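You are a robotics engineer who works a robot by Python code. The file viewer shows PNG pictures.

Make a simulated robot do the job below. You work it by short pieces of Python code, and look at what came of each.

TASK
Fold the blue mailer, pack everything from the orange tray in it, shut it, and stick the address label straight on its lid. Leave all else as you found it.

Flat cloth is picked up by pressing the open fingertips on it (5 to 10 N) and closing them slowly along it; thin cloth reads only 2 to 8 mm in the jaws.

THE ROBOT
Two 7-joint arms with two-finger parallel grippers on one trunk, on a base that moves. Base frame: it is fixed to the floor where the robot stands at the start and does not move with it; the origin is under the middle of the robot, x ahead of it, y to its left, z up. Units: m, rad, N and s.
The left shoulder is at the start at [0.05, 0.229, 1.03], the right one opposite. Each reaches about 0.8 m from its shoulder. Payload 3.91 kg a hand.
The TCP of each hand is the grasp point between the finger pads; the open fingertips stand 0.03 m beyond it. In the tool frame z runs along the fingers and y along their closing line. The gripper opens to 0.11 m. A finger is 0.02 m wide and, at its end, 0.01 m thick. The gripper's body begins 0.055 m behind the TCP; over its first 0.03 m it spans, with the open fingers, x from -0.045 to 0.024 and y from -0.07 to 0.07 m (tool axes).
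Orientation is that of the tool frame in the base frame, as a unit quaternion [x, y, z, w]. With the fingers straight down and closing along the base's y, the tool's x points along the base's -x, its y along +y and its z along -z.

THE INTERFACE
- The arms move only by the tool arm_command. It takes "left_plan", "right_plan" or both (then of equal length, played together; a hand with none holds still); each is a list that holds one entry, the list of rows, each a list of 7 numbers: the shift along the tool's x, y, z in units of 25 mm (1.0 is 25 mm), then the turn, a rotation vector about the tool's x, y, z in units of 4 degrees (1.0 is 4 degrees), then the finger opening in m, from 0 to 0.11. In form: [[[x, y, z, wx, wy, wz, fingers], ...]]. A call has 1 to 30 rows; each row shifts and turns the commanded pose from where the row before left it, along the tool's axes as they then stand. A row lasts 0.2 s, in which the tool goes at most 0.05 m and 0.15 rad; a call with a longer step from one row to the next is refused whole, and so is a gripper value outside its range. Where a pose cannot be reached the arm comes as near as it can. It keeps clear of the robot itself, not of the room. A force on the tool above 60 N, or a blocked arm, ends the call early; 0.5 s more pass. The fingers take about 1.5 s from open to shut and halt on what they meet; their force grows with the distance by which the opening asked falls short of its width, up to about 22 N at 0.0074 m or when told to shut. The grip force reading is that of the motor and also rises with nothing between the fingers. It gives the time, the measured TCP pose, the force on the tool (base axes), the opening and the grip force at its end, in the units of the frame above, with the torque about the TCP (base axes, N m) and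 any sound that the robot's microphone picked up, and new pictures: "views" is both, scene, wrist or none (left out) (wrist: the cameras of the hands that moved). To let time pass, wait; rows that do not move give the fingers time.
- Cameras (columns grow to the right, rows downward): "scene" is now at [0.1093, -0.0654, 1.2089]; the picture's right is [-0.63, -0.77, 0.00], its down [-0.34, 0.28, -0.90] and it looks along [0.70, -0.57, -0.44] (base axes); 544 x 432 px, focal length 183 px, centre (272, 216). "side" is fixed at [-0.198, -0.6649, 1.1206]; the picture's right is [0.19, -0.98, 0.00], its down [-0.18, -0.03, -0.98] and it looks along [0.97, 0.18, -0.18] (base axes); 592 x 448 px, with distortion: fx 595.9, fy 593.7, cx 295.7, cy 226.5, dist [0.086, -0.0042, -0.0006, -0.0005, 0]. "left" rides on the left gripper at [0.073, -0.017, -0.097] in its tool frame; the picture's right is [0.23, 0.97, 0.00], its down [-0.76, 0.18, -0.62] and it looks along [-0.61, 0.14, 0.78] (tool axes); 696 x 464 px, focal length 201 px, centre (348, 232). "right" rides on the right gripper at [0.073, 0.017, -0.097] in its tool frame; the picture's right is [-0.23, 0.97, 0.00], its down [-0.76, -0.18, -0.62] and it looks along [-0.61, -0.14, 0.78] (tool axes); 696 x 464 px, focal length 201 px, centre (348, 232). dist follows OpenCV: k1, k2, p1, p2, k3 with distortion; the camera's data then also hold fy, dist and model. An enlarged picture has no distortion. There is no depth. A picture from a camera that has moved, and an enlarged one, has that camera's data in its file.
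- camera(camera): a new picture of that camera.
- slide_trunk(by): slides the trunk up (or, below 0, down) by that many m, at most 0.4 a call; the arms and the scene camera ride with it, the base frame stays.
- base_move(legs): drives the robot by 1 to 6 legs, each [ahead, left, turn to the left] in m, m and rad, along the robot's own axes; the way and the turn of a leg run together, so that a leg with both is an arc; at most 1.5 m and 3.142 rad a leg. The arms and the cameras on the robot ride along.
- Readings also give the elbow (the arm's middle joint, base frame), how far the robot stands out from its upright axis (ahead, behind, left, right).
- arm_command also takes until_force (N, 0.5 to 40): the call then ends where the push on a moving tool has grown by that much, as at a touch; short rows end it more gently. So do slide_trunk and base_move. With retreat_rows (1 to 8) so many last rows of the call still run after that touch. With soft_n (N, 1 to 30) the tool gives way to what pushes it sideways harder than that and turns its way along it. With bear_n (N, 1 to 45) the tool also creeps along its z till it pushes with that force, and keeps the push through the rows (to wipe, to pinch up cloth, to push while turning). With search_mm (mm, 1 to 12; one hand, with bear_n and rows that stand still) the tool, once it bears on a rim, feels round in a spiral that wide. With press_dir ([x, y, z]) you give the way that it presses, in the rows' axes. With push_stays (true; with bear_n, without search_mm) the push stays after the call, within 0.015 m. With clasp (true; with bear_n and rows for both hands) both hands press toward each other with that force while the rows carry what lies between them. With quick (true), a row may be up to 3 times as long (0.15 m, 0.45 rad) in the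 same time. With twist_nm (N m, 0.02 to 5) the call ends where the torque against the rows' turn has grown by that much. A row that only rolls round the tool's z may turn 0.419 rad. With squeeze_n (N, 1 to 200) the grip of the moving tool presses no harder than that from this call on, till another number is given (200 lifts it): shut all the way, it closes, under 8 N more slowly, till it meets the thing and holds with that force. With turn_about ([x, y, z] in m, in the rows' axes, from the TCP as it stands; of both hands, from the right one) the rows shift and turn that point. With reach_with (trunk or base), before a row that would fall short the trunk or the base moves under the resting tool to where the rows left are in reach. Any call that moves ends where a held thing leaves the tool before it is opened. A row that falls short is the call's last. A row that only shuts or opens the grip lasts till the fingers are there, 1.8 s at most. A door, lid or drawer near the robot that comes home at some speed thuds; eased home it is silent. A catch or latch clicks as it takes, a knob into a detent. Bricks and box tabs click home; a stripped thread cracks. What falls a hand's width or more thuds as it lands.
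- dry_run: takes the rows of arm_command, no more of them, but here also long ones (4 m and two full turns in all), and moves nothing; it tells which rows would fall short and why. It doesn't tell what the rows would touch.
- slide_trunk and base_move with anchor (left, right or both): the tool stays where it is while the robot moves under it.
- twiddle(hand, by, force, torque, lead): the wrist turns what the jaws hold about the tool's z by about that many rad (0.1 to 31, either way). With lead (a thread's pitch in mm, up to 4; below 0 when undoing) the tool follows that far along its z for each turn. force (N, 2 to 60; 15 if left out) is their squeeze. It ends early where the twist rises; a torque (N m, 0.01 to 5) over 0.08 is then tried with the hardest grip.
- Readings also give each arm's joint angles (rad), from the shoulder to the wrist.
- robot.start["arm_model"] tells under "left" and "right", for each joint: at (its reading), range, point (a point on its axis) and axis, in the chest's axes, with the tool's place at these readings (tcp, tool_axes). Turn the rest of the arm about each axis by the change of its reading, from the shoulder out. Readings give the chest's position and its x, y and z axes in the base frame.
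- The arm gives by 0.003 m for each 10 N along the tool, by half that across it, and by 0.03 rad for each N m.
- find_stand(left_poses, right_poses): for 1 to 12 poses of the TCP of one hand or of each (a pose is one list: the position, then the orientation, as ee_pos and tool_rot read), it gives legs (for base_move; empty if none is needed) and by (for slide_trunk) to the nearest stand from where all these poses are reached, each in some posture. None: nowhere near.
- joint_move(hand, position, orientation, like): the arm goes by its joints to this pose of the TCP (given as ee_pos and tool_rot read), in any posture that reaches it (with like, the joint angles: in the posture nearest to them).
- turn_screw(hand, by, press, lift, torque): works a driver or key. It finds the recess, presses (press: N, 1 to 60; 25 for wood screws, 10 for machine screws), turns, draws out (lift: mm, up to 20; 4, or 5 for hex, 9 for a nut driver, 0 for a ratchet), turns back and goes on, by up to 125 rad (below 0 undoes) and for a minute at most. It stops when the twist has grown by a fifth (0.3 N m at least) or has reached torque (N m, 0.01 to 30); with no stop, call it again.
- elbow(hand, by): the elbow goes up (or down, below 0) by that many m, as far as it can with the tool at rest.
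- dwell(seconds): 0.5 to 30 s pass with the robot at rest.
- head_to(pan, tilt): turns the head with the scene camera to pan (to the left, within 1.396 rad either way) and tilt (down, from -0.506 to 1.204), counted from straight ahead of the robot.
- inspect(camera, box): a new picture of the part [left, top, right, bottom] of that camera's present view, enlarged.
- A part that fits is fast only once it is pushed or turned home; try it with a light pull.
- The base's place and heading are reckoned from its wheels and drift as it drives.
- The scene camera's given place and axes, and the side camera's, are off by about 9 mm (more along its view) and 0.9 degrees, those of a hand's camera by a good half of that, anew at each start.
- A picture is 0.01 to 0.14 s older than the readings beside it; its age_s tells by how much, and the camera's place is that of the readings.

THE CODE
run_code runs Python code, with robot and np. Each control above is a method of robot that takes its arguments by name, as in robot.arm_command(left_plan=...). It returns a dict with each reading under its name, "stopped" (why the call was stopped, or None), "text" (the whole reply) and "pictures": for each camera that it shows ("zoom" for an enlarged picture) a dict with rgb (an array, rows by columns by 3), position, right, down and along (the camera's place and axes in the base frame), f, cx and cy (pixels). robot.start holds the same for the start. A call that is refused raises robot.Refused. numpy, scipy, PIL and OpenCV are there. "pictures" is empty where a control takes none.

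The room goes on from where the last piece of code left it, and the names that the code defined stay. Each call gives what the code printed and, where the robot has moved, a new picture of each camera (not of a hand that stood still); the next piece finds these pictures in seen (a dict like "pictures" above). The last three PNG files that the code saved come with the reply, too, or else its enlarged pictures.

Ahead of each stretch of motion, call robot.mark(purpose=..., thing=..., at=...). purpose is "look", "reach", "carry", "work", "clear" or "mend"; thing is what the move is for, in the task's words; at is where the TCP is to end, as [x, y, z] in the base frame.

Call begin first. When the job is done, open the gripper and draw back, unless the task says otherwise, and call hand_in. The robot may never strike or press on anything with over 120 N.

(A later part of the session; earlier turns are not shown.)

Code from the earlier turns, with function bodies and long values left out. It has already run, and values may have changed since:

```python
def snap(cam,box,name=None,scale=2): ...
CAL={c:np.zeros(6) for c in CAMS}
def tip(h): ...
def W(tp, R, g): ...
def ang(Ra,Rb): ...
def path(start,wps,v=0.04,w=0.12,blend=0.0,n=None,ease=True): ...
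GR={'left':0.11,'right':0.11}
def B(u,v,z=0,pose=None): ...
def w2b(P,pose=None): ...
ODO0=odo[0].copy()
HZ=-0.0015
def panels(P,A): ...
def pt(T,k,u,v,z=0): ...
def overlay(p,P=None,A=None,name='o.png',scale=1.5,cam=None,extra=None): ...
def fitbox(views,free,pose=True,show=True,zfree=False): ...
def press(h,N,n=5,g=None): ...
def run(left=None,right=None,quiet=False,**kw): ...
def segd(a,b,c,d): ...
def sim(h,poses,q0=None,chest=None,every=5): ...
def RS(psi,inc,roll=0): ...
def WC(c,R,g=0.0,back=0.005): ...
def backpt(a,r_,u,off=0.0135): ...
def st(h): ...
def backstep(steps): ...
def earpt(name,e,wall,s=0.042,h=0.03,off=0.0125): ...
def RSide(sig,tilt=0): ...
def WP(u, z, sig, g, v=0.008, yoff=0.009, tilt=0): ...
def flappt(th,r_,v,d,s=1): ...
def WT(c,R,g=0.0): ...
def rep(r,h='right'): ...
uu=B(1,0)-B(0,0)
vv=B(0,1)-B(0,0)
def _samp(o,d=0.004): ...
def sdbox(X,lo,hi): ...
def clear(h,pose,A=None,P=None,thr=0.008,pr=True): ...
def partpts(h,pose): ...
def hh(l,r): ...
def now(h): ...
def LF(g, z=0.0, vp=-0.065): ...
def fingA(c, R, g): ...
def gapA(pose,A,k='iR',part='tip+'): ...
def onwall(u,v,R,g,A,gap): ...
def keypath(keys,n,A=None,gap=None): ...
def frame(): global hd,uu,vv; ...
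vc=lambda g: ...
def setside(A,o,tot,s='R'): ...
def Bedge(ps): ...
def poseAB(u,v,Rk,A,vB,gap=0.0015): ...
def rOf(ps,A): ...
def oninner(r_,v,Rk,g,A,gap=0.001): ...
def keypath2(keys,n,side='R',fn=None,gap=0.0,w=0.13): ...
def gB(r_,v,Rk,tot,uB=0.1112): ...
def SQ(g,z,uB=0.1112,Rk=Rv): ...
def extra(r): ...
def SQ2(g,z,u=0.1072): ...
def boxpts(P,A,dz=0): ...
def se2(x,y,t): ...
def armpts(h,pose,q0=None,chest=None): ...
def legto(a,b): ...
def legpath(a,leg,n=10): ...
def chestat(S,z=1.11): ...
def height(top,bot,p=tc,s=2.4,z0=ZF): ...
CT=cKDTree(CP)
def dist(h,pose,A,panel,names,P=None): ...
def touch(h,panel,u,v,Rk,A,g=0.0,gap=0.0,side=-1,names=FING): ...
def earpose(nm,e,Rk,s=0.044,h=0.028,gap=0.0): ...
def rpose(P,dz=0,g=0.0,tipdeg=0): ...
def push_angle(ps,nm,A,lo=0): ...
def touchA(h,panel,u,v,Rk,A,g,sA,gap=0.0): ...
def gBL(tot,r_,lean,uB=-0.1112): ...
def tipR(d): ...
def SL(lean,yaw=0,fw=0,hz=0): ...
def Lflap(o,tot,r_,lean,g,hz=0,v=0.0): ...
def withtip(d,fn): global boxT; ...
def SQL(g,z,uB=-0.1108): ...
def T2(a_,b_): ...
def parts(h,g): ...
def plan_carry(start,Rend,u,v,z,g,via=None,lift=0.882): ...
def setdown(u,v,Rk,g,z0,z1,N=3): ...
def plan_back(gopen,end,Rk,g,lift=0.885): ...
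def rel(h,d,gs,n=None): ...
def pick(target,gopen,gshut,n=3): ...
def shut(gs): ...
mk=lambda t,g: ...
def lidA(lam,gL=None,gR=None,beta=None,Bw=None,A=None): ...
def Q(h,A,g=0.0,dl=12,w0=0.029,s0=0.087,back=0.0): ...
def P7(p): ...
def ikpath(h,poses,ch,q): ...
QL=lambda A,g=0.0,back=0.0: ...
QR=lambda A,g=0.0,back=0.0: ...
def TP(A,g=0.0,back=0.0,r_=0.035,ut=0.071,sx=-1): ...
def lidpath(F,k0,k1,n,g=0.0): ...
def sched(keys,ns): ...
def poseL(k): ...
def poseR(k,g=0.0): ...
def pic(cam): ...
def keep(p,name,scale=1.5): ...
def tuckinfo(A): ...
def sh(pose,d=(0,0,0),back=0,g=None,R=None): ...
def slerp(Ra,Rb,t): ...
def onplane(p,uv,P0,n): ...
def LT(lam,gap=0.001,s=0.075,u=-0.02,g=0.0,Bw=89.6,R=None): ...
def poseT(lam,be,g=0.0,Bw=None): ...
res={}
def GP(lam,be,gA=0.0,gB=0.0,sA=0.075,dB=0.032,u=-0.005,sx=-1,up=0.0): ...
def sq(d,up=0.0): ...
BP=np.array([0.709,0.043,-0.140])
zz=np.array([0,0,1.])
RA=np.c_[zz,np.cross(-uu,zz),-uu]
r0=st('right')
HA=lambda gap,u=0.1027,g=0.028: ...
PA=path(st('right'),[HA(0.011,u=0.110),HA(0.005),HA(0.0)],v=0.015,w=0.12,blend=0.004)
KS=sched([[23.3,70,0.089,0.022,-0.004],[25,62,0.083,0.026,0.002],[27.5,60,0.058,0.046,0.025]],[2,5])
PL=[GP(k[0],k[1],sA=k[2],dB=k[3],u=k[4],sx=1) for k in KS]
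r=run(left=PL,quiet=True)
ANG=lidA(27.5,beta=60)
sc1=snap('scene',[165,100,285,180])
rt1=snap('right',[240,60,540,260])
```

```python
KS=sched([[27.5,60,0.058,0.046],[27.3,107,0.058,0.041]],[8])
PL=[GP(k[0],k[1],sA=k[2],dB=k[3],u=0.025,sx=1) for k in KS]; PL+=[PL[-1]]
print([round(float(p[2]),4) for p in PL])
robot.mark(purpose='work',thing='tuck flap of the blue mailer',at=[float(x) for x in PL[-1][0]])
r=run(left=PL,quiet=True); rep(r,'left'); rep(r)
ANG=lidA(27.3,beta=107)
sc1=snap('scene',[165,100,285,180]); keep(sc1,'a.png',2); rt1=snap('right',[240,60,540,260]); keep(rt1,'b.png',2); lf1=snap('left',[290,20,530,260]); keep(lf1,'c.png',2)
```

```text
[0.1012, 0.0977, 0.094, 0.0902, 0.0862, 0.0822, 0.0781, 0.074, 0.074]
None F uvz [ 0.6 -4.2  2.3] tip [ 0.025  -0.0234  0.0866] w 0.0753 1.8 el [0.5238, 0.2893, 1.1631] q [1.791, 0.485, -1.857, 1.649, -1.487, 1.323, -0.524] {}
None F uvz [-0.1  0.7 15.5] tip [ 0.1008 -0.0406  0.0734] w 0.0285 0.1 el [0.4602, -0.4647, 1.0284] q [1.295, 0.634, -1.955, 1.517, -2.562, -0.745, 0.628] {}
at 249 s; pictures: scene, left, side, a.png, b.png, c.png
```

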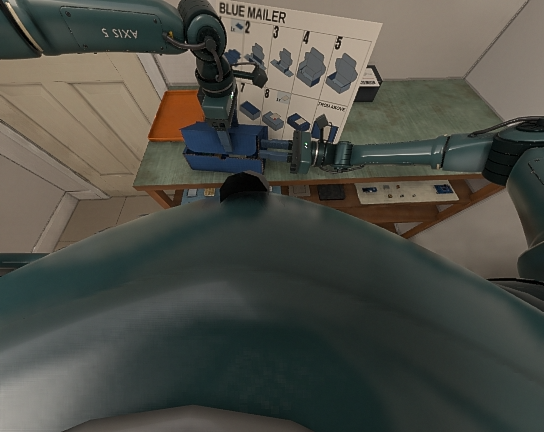

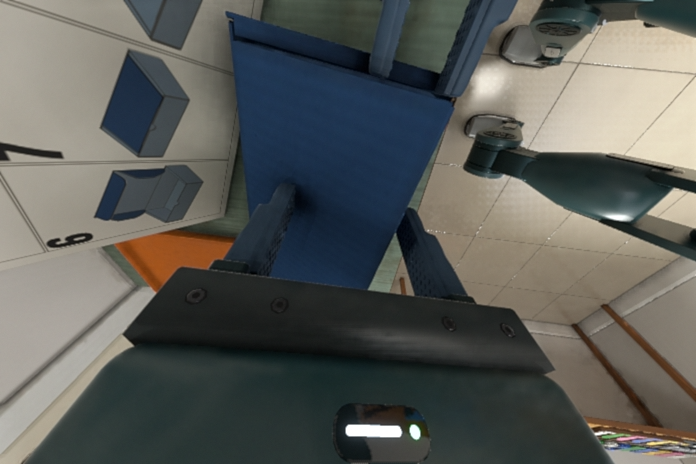

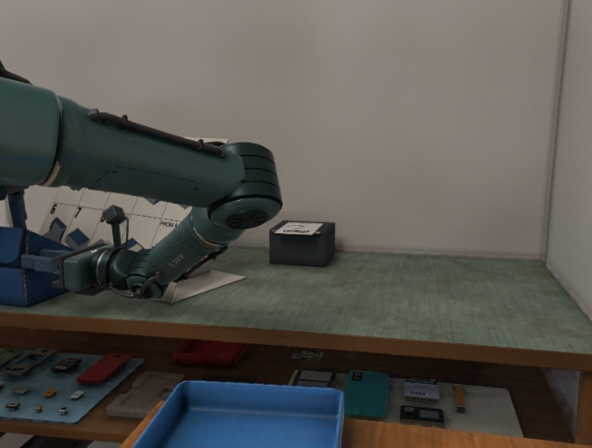

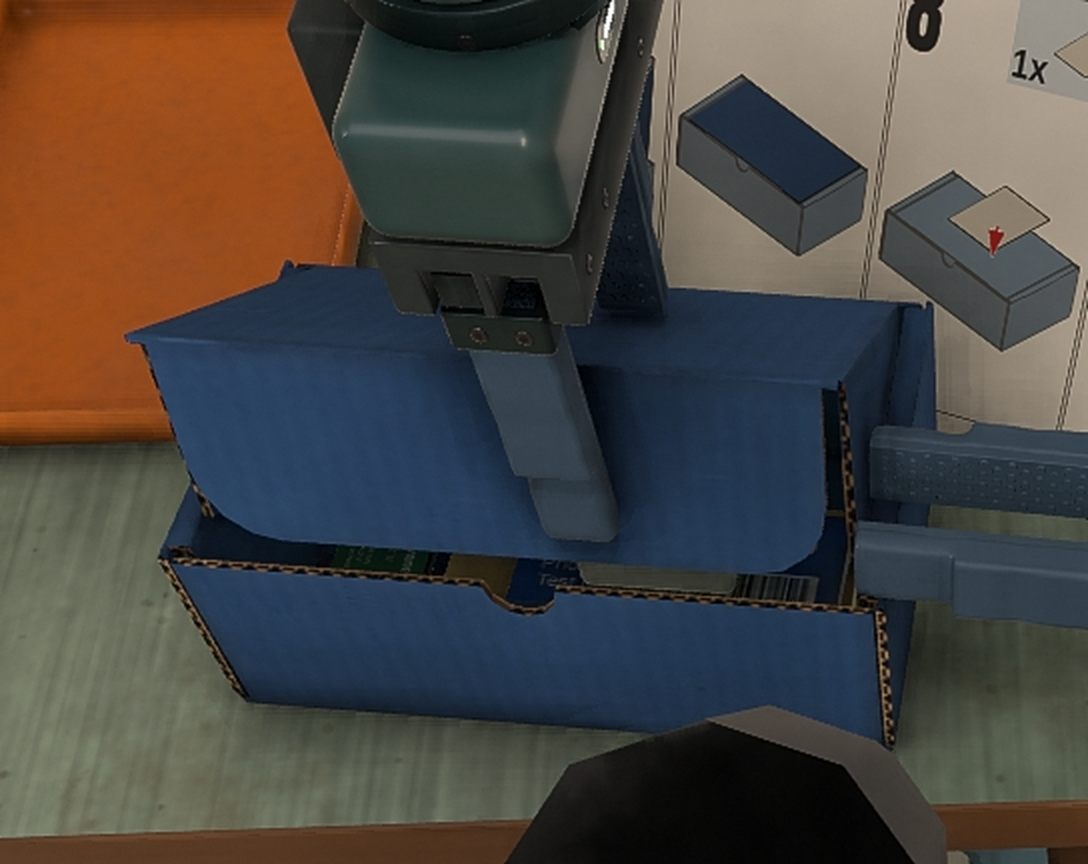

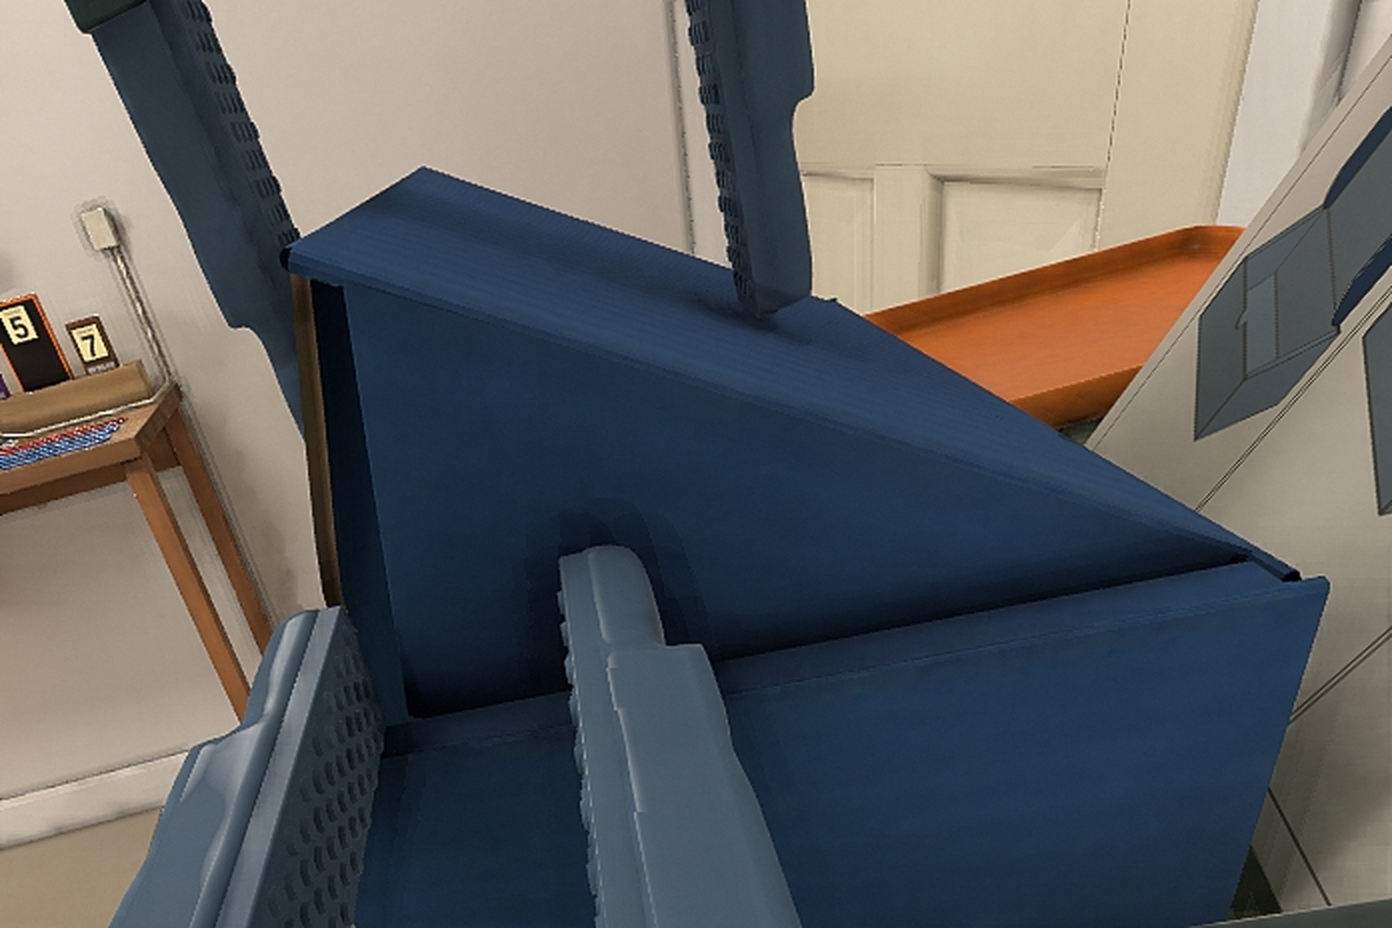

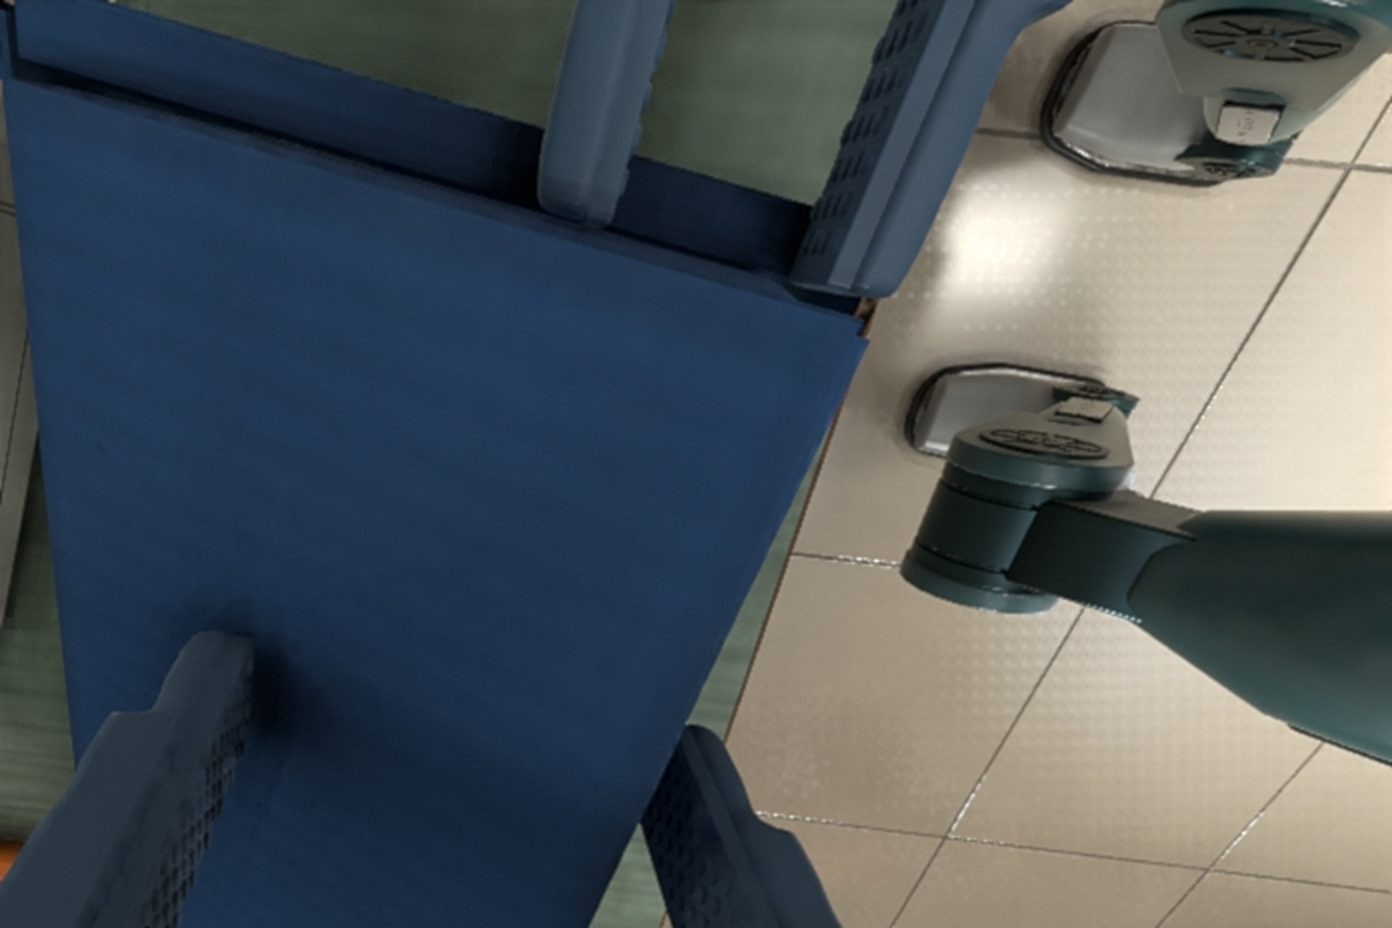

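```python
vr=(rt1,2,[(('L',0.0985,0.261,HZ),(286,260)),(('L',-0.0985,0.261,-.003),(422,168)),(('B',0.106,0.131,HZ),(1291,575)),(('oR',0.1715,0.068,-.003),(1327,579)),(('oL',-0.1715,0.068,-.002),(833,299))])
vs=(sc1,2,[(('F',-0.106,-0.13,HZ),(167,560)),(('F',0.106,-0.13,HZ),(882,612)),(('base',-0.106,-0.069,-.003),(250,700)),(('oR',.1715,.068,-.002),(931,303)),(('oL',-.1715,.068,-.002),(286,262)),(('L',0.0985,0.261,HZ),(839,385)),(('L',-0.0985,0.261,HZ),(128,337))])
for nm,v,fr in (('r',[vr],['L','B']),('s',[vs],['L','F'])):
    P,A=fitbox(v,fr,zfree=True); print('   lam',round(180-A['B']-A['L'],1)); res[nm]=(P,A)
q=[onplane(rt1,np.array(uv)/2,B(0.0925,0,0),uu) for uv in ((300,278),(320,490))]; print([w2b(x) for x in q])
d=w2b(q[1])-w2b(q[0]); phi=np.degrees(np.arctan2(-d[2],-d[1])); print('tuck below horizontal',phi)
for lam in (28,29): 
    A=lidA(lam,beta=lam+phi); print(lam,tuckinfo(A),w2b(pt(panels(BP,A),'F',0,-0.13,HZ)))
```

```text
pose [ 0.7108  0.0441 -0.1338] -7.7 dz 0.0006 {'L': np.float64(61.0), 'B': np.float64(91.6)} res mm [ 0.5  0.9 -0.4 -0.8 -0.1 -0.5  0.   1.1  0.1 -0.4]
   lam 27.4
pose [ 0.7091  0.0443 -0.1388] -8.0 dz -0.0 {'L': np.float64(60.5), 'F': np.float64(88.6)} res mm [ 0.7  0.2 -3.6 -0.1  0.5  1.2  0.  -0.5  0.7 -0.7  0.2  0.  -1.7  0.2]
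   lam 27.7
[array([ 0.0925, -0.0474,  0.1202]), array([ 0.0925, -0.0534,  0.0955])]
tuck below horizontal 76.22586921159538
28 [-0.     -0.0623  0.0671] [ 0.     -0.0698  0.0605]
29 [ 0.     -0.0613  0.0691] [ 0.     -0.0698  0.0605]
at 249 s; pictures: none, as the robot has not moved
```

```python
KS=sched([[27.3],[19.8]],[4])
PL=[GP(k[0],107,sA=0.058,dB=0.041,u=0.025,sx=1) for k in KS]; PL=[(p[0],p[1],GR['left']) for p in PL]
robot.mark(purpose='work',thing='lid of the blue mailer',at=[float(x) for x in PL[-1][0]])
r=run(left=PL,quiet=True,until_force=10); rep(r,'left'); rep(r)
sc1=snap('scene',[165,100,285,180]); keep(sc1,'a.png',2); rt1=snap('right',[240,60,540,260]); keep(rt1,'b.png',2)
```

```text
None F uvz [ 1.1 -3.1  1.6] tip [ 0.0252 -0.0235  0.0763] w 0.0722 1.8 el [0.5167, 0.2993, 1.1648] q [1.813, 0.525, -1.913, 1.787, -1.642, 1.213, -0.389] {}
None F uvz [ 0.4 -0.  14.9] tip [ 0.1008 -0.0406  0.0734] w 0.0285 0.0 el [0.4639, -0.4659, 1.0289] q [1.299, 0.635, -1.953, 1.524, -2.562, -0.742, 0.63] {}
at 251 s; pictures: scene, left, side, a.png, b.png
```

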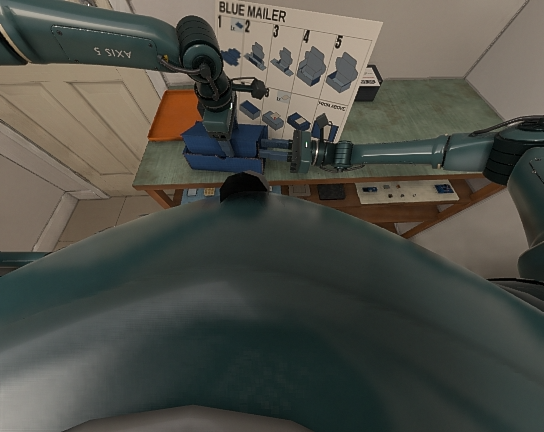

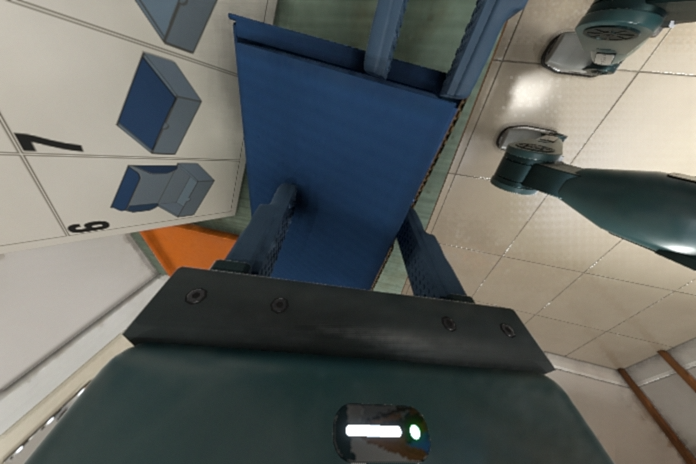

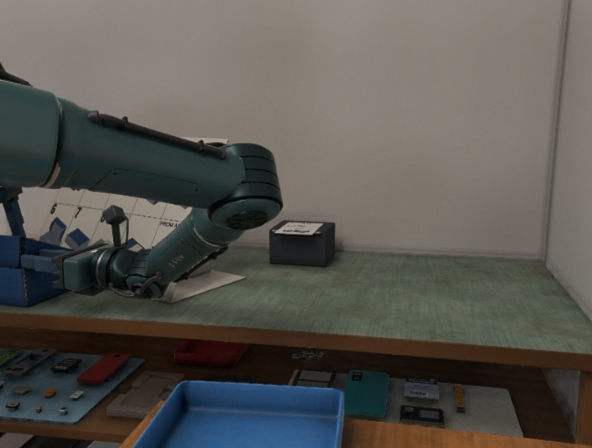

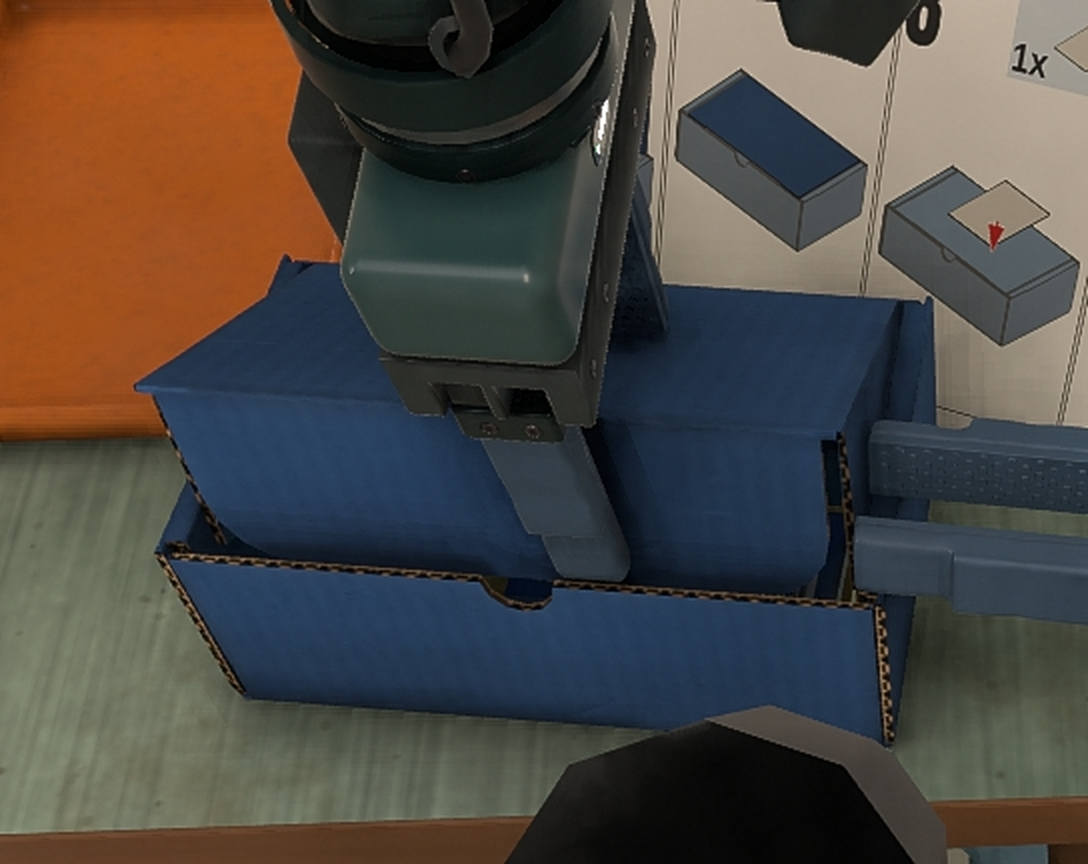

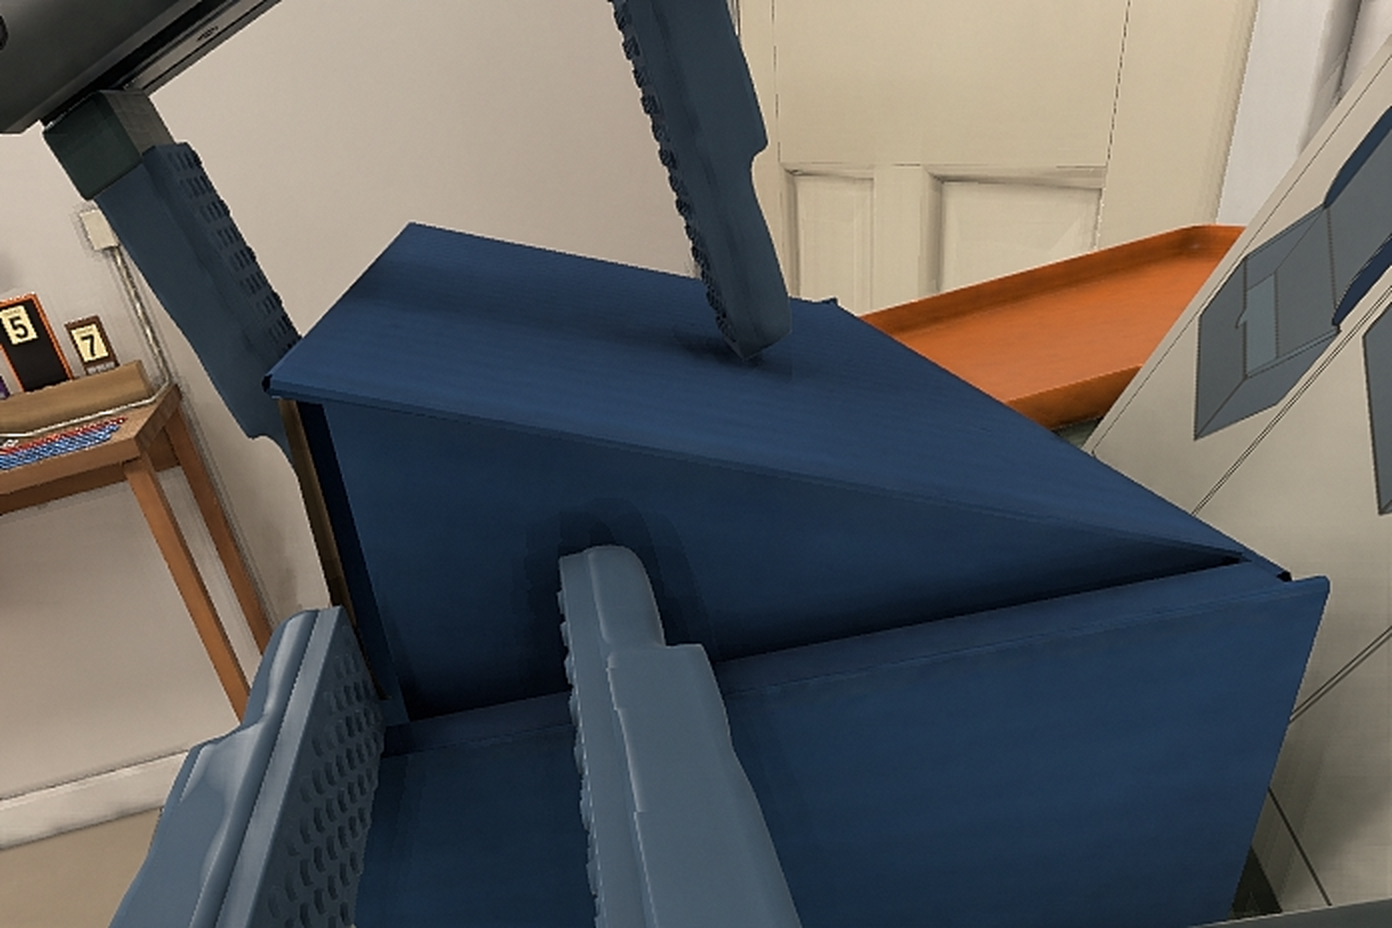

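```python
def BF(lam,tilt,g,sA=0.058,u=0.025):
    a=pt(panels(BP,lidA(lam)),'L',u,0.131+sA,-0.003); t=np.radians(tilt)
    e=vv*np.cos(t)+zz*np.sin(t); z=np.cross(uu,e); z=-z if z[2]>0 else z
    return W(a-e*g/2,np.c_[uu,np.cross(z,uu),z],g)
t0=np.degrees(np.arcsin(st('left')[1][:,2]@vv)); print(t0, BF(19.8,t0,GR['left'])[0]-st('left')[0])
KS=[(18.8,t0-2,0.079),(17.5,t0-4.5,0.085),(16,t0-7,0.091),(13.5,5,0.096),(10,3.5,0.096),(6,2,0.096),(2,1,0.096),(-1.5,0,0.096)]
PL=[BF(*k) for k in KS]
for k,p in zip(KS,PL): print(k[0],{a:b for a,b in clear('left',p,lidA(k[0],beta=100),pr=False).items() if '/F' in a or '/e' in a},hh(p,now('right'))[0])
```

```text
14.007549468048639 [-0. -0.  0.]
18.8 {'tip+/F': 2.2} 0.065
17.5 {'tip+/F': 5.0} 0.066
16 {} 0.067
13.5 {} 0.069
10 {} 0.069
6 {} 0.069
2 {} 0.069
-1.5 {} 0.069
at 251 s; pictures: none, as the robot has not moved
```

```python
KS[0]=(19.2,t0-2,0.079); PL=[BF(*k) for k in KS]
robot.mark(purpose='work',thing='lid of the blue mailer',at=[float(x) for x in PL[-1][0]])
r=run(left=PL,quiet=True,until_force=18); rep(r,'left'); rep(r)
sc1=snap('scene',[165,100,285,180]); keep(sc1,'a.png',2); rt1=snap('right',[240,60,540,260]); keep(rt1,'b.png',2); lf1=snap('left',[190,20,550,260]); keep(lf1,'c.png',2)
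```

```text
None F uvz [0.6 0.8 5. ] tip [ 0.0243 -0.0382  0.0645] w 0.0964 0.5 el [0.5311, 0.282, 1.1502] q [1.758, 0.475, -1.874, 1.618, -1.419, 1.337, -0.564] {}
None F uvz [ 0.6  0.1 15.6] tip [ 0.1007 -0.0407  0.0733] w 0.0285 0.1 el [0.4603, -0.4623, 1.026] q [1.299, 0.635, -1.953, 1.522, -2.562, -0.742, 0.63] {}
at 253 s; pictures: scene, left, side, a.png, b.png, c.png
```

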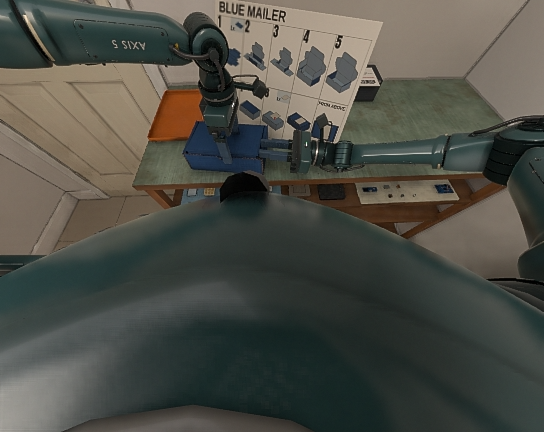

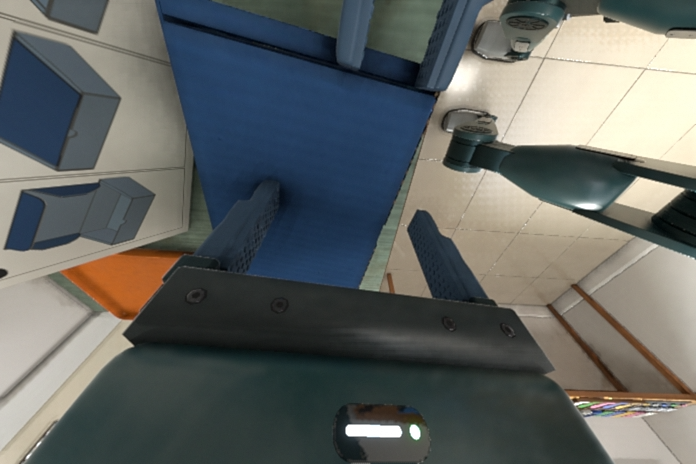

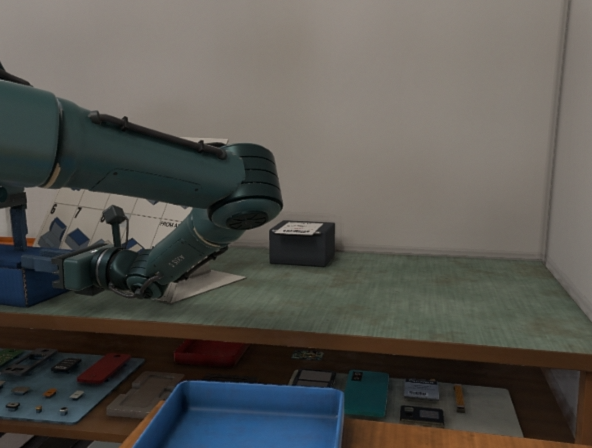

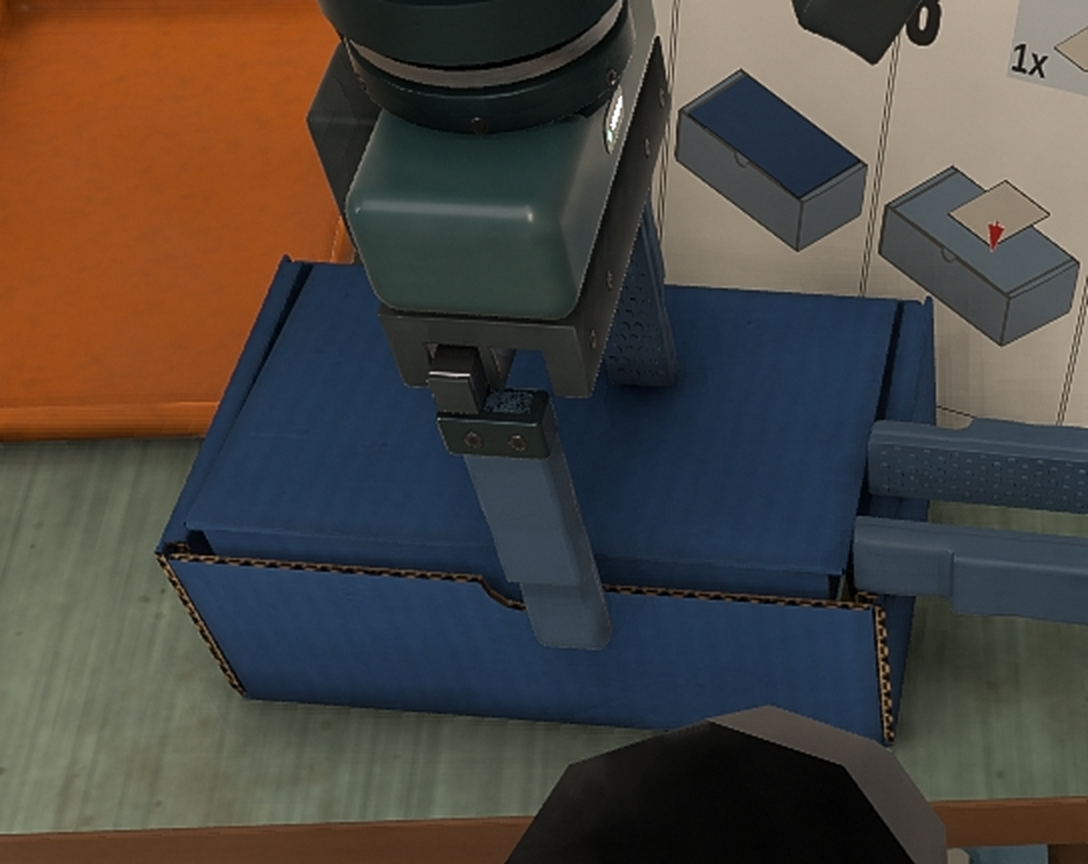

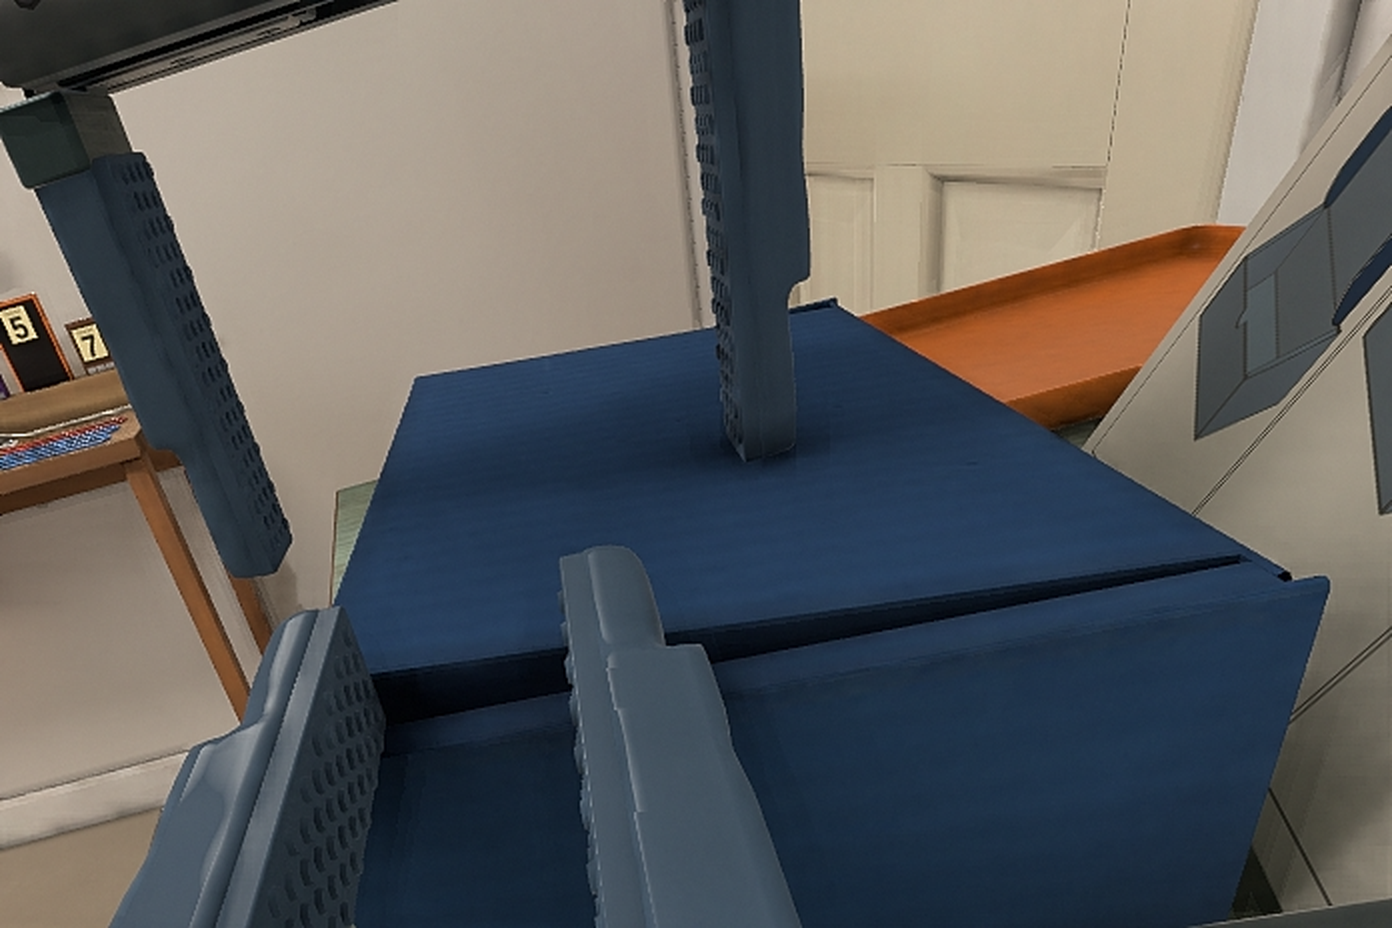

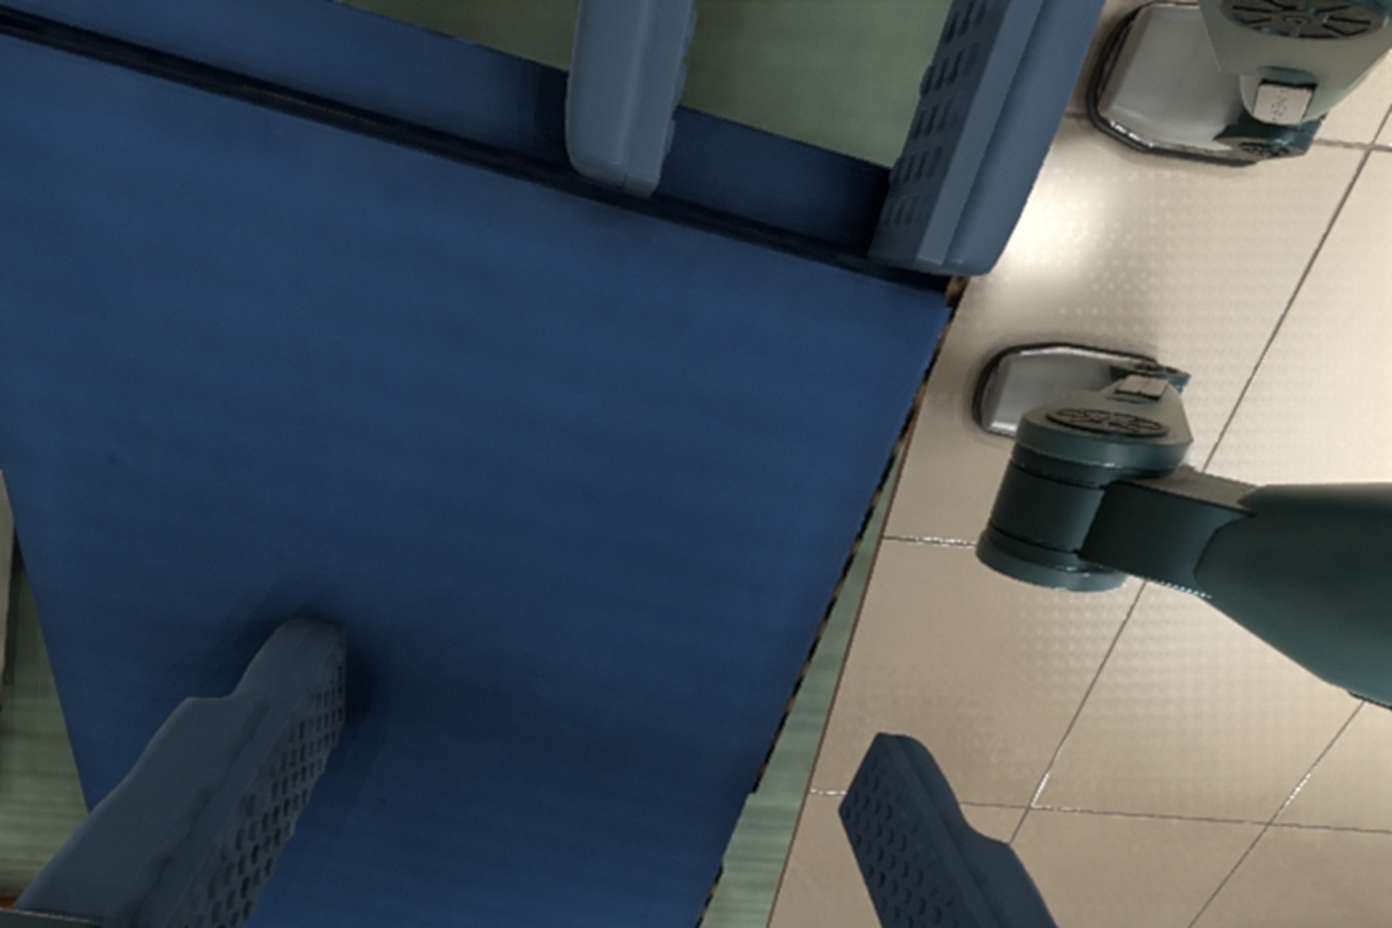

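```python
l0=st('left')
PL=[sh(l0,(0,0,-d)) for d in (0.002,0.004,0.0055,0.007,0.008)]
robot.mark(purpose='work',thing='lid of the blue mailer',at=[float(x) for x in PL[-1][0]])
r=run(left=PL,quiet=True,until_force=9); rep(r,'left'); rep(r); extra(r)
sc1=snap('scene',[165,100,285,180]); keep(sc1,'a.png',2); rt1=snap('right',[240,60,540,260]); keep(rt1,'b.png',2)
```

```text
stopped in row 5 (left hand): the force on the tool changed by as much as was asked; the commanded pose now lies on the row's line, as far along as the tool got F uvz [-0.3  1.8  1.8] tip [ 0.0256 -0.0379  0.059 ] w 0.0964 0.5 el [0.5284, 0.2844, 1.1485] q [1.751, 0.473, -1.88, 1.623, -1.433, 1.33, -0.552] {}
stopped in row 5 (left hand): the force on the tool changed by as much as was asked; the commanded pose now lies on the row's line, as far along as the tool got F uvz [-0.4  0.9 15.3] tip [ 0.1007 -0.0406  0.0733] w 0.0285 0.1 el [0.4612, -0.4678, 1.0251] q [1.299, 0.635, -1.953, 1.525, -2.562, -0.74, 0.628] {}
{'right_still pressing with': 16, "left joints allow a turn about the tool's z of": [2.443, -3.84], 'stopped in row 5 (left hand)': "the force on the tool changed by as much as was asked; the commanded pose now lies on the row's line, as far along as the tool got"}
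at 255 s; pictures: scene, left, side, a.png, b.png
```

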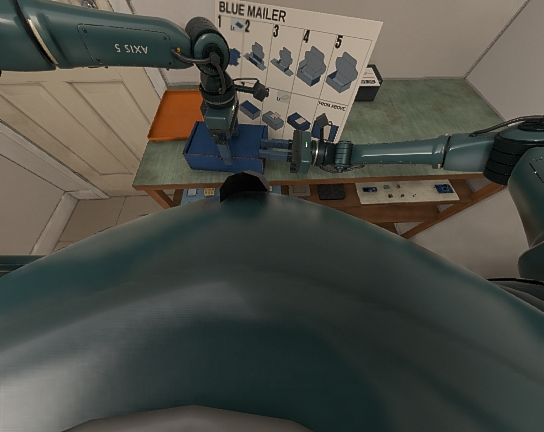

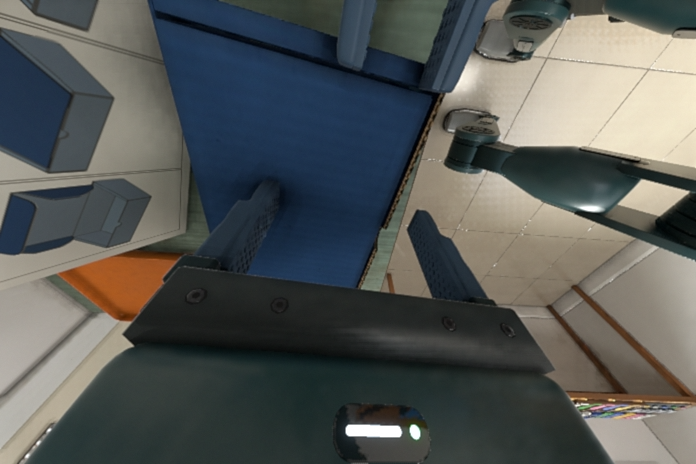

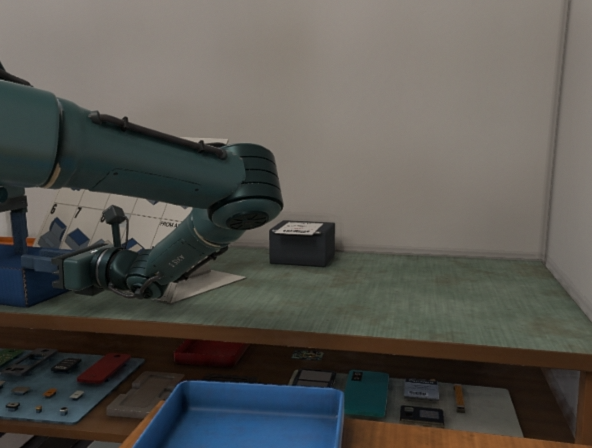

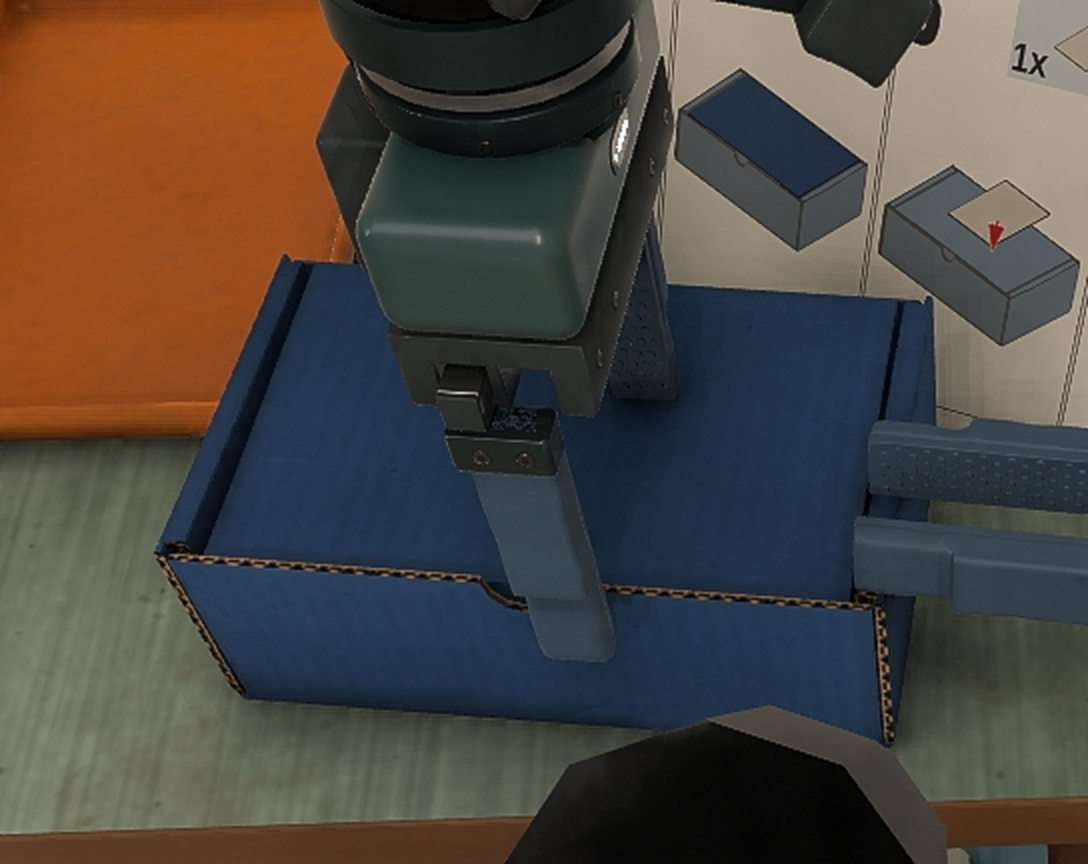

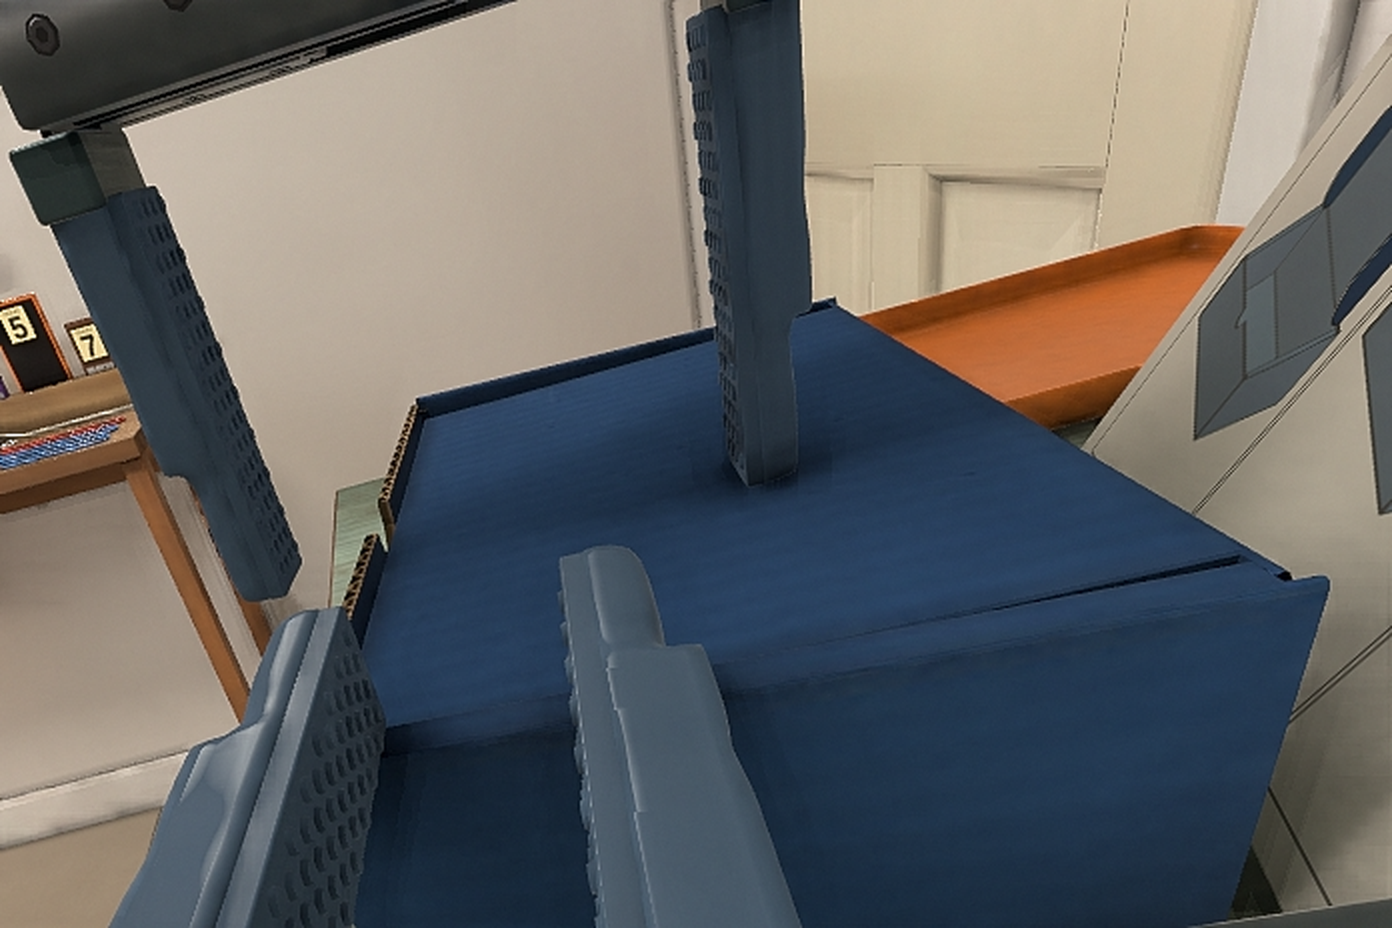

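```python
sd=snap('side',[258,205,348,273]); keep(sd,'a.png',2)
sl=snap('scene',[345,58,400,102]); keep(sl,'b.png',2)
cd=snap('scene',[280,105,345,157]); keep(cd,'c.png',2)
print(ODO0, CAL['side'])
```

```text
[-0.0061  0.0001 -0.0136] [-0.003   0.0056  0.004  -0.0071 -0.0136  0.0004]
at 255 s; pictures: a.png, b.png, c.png
```

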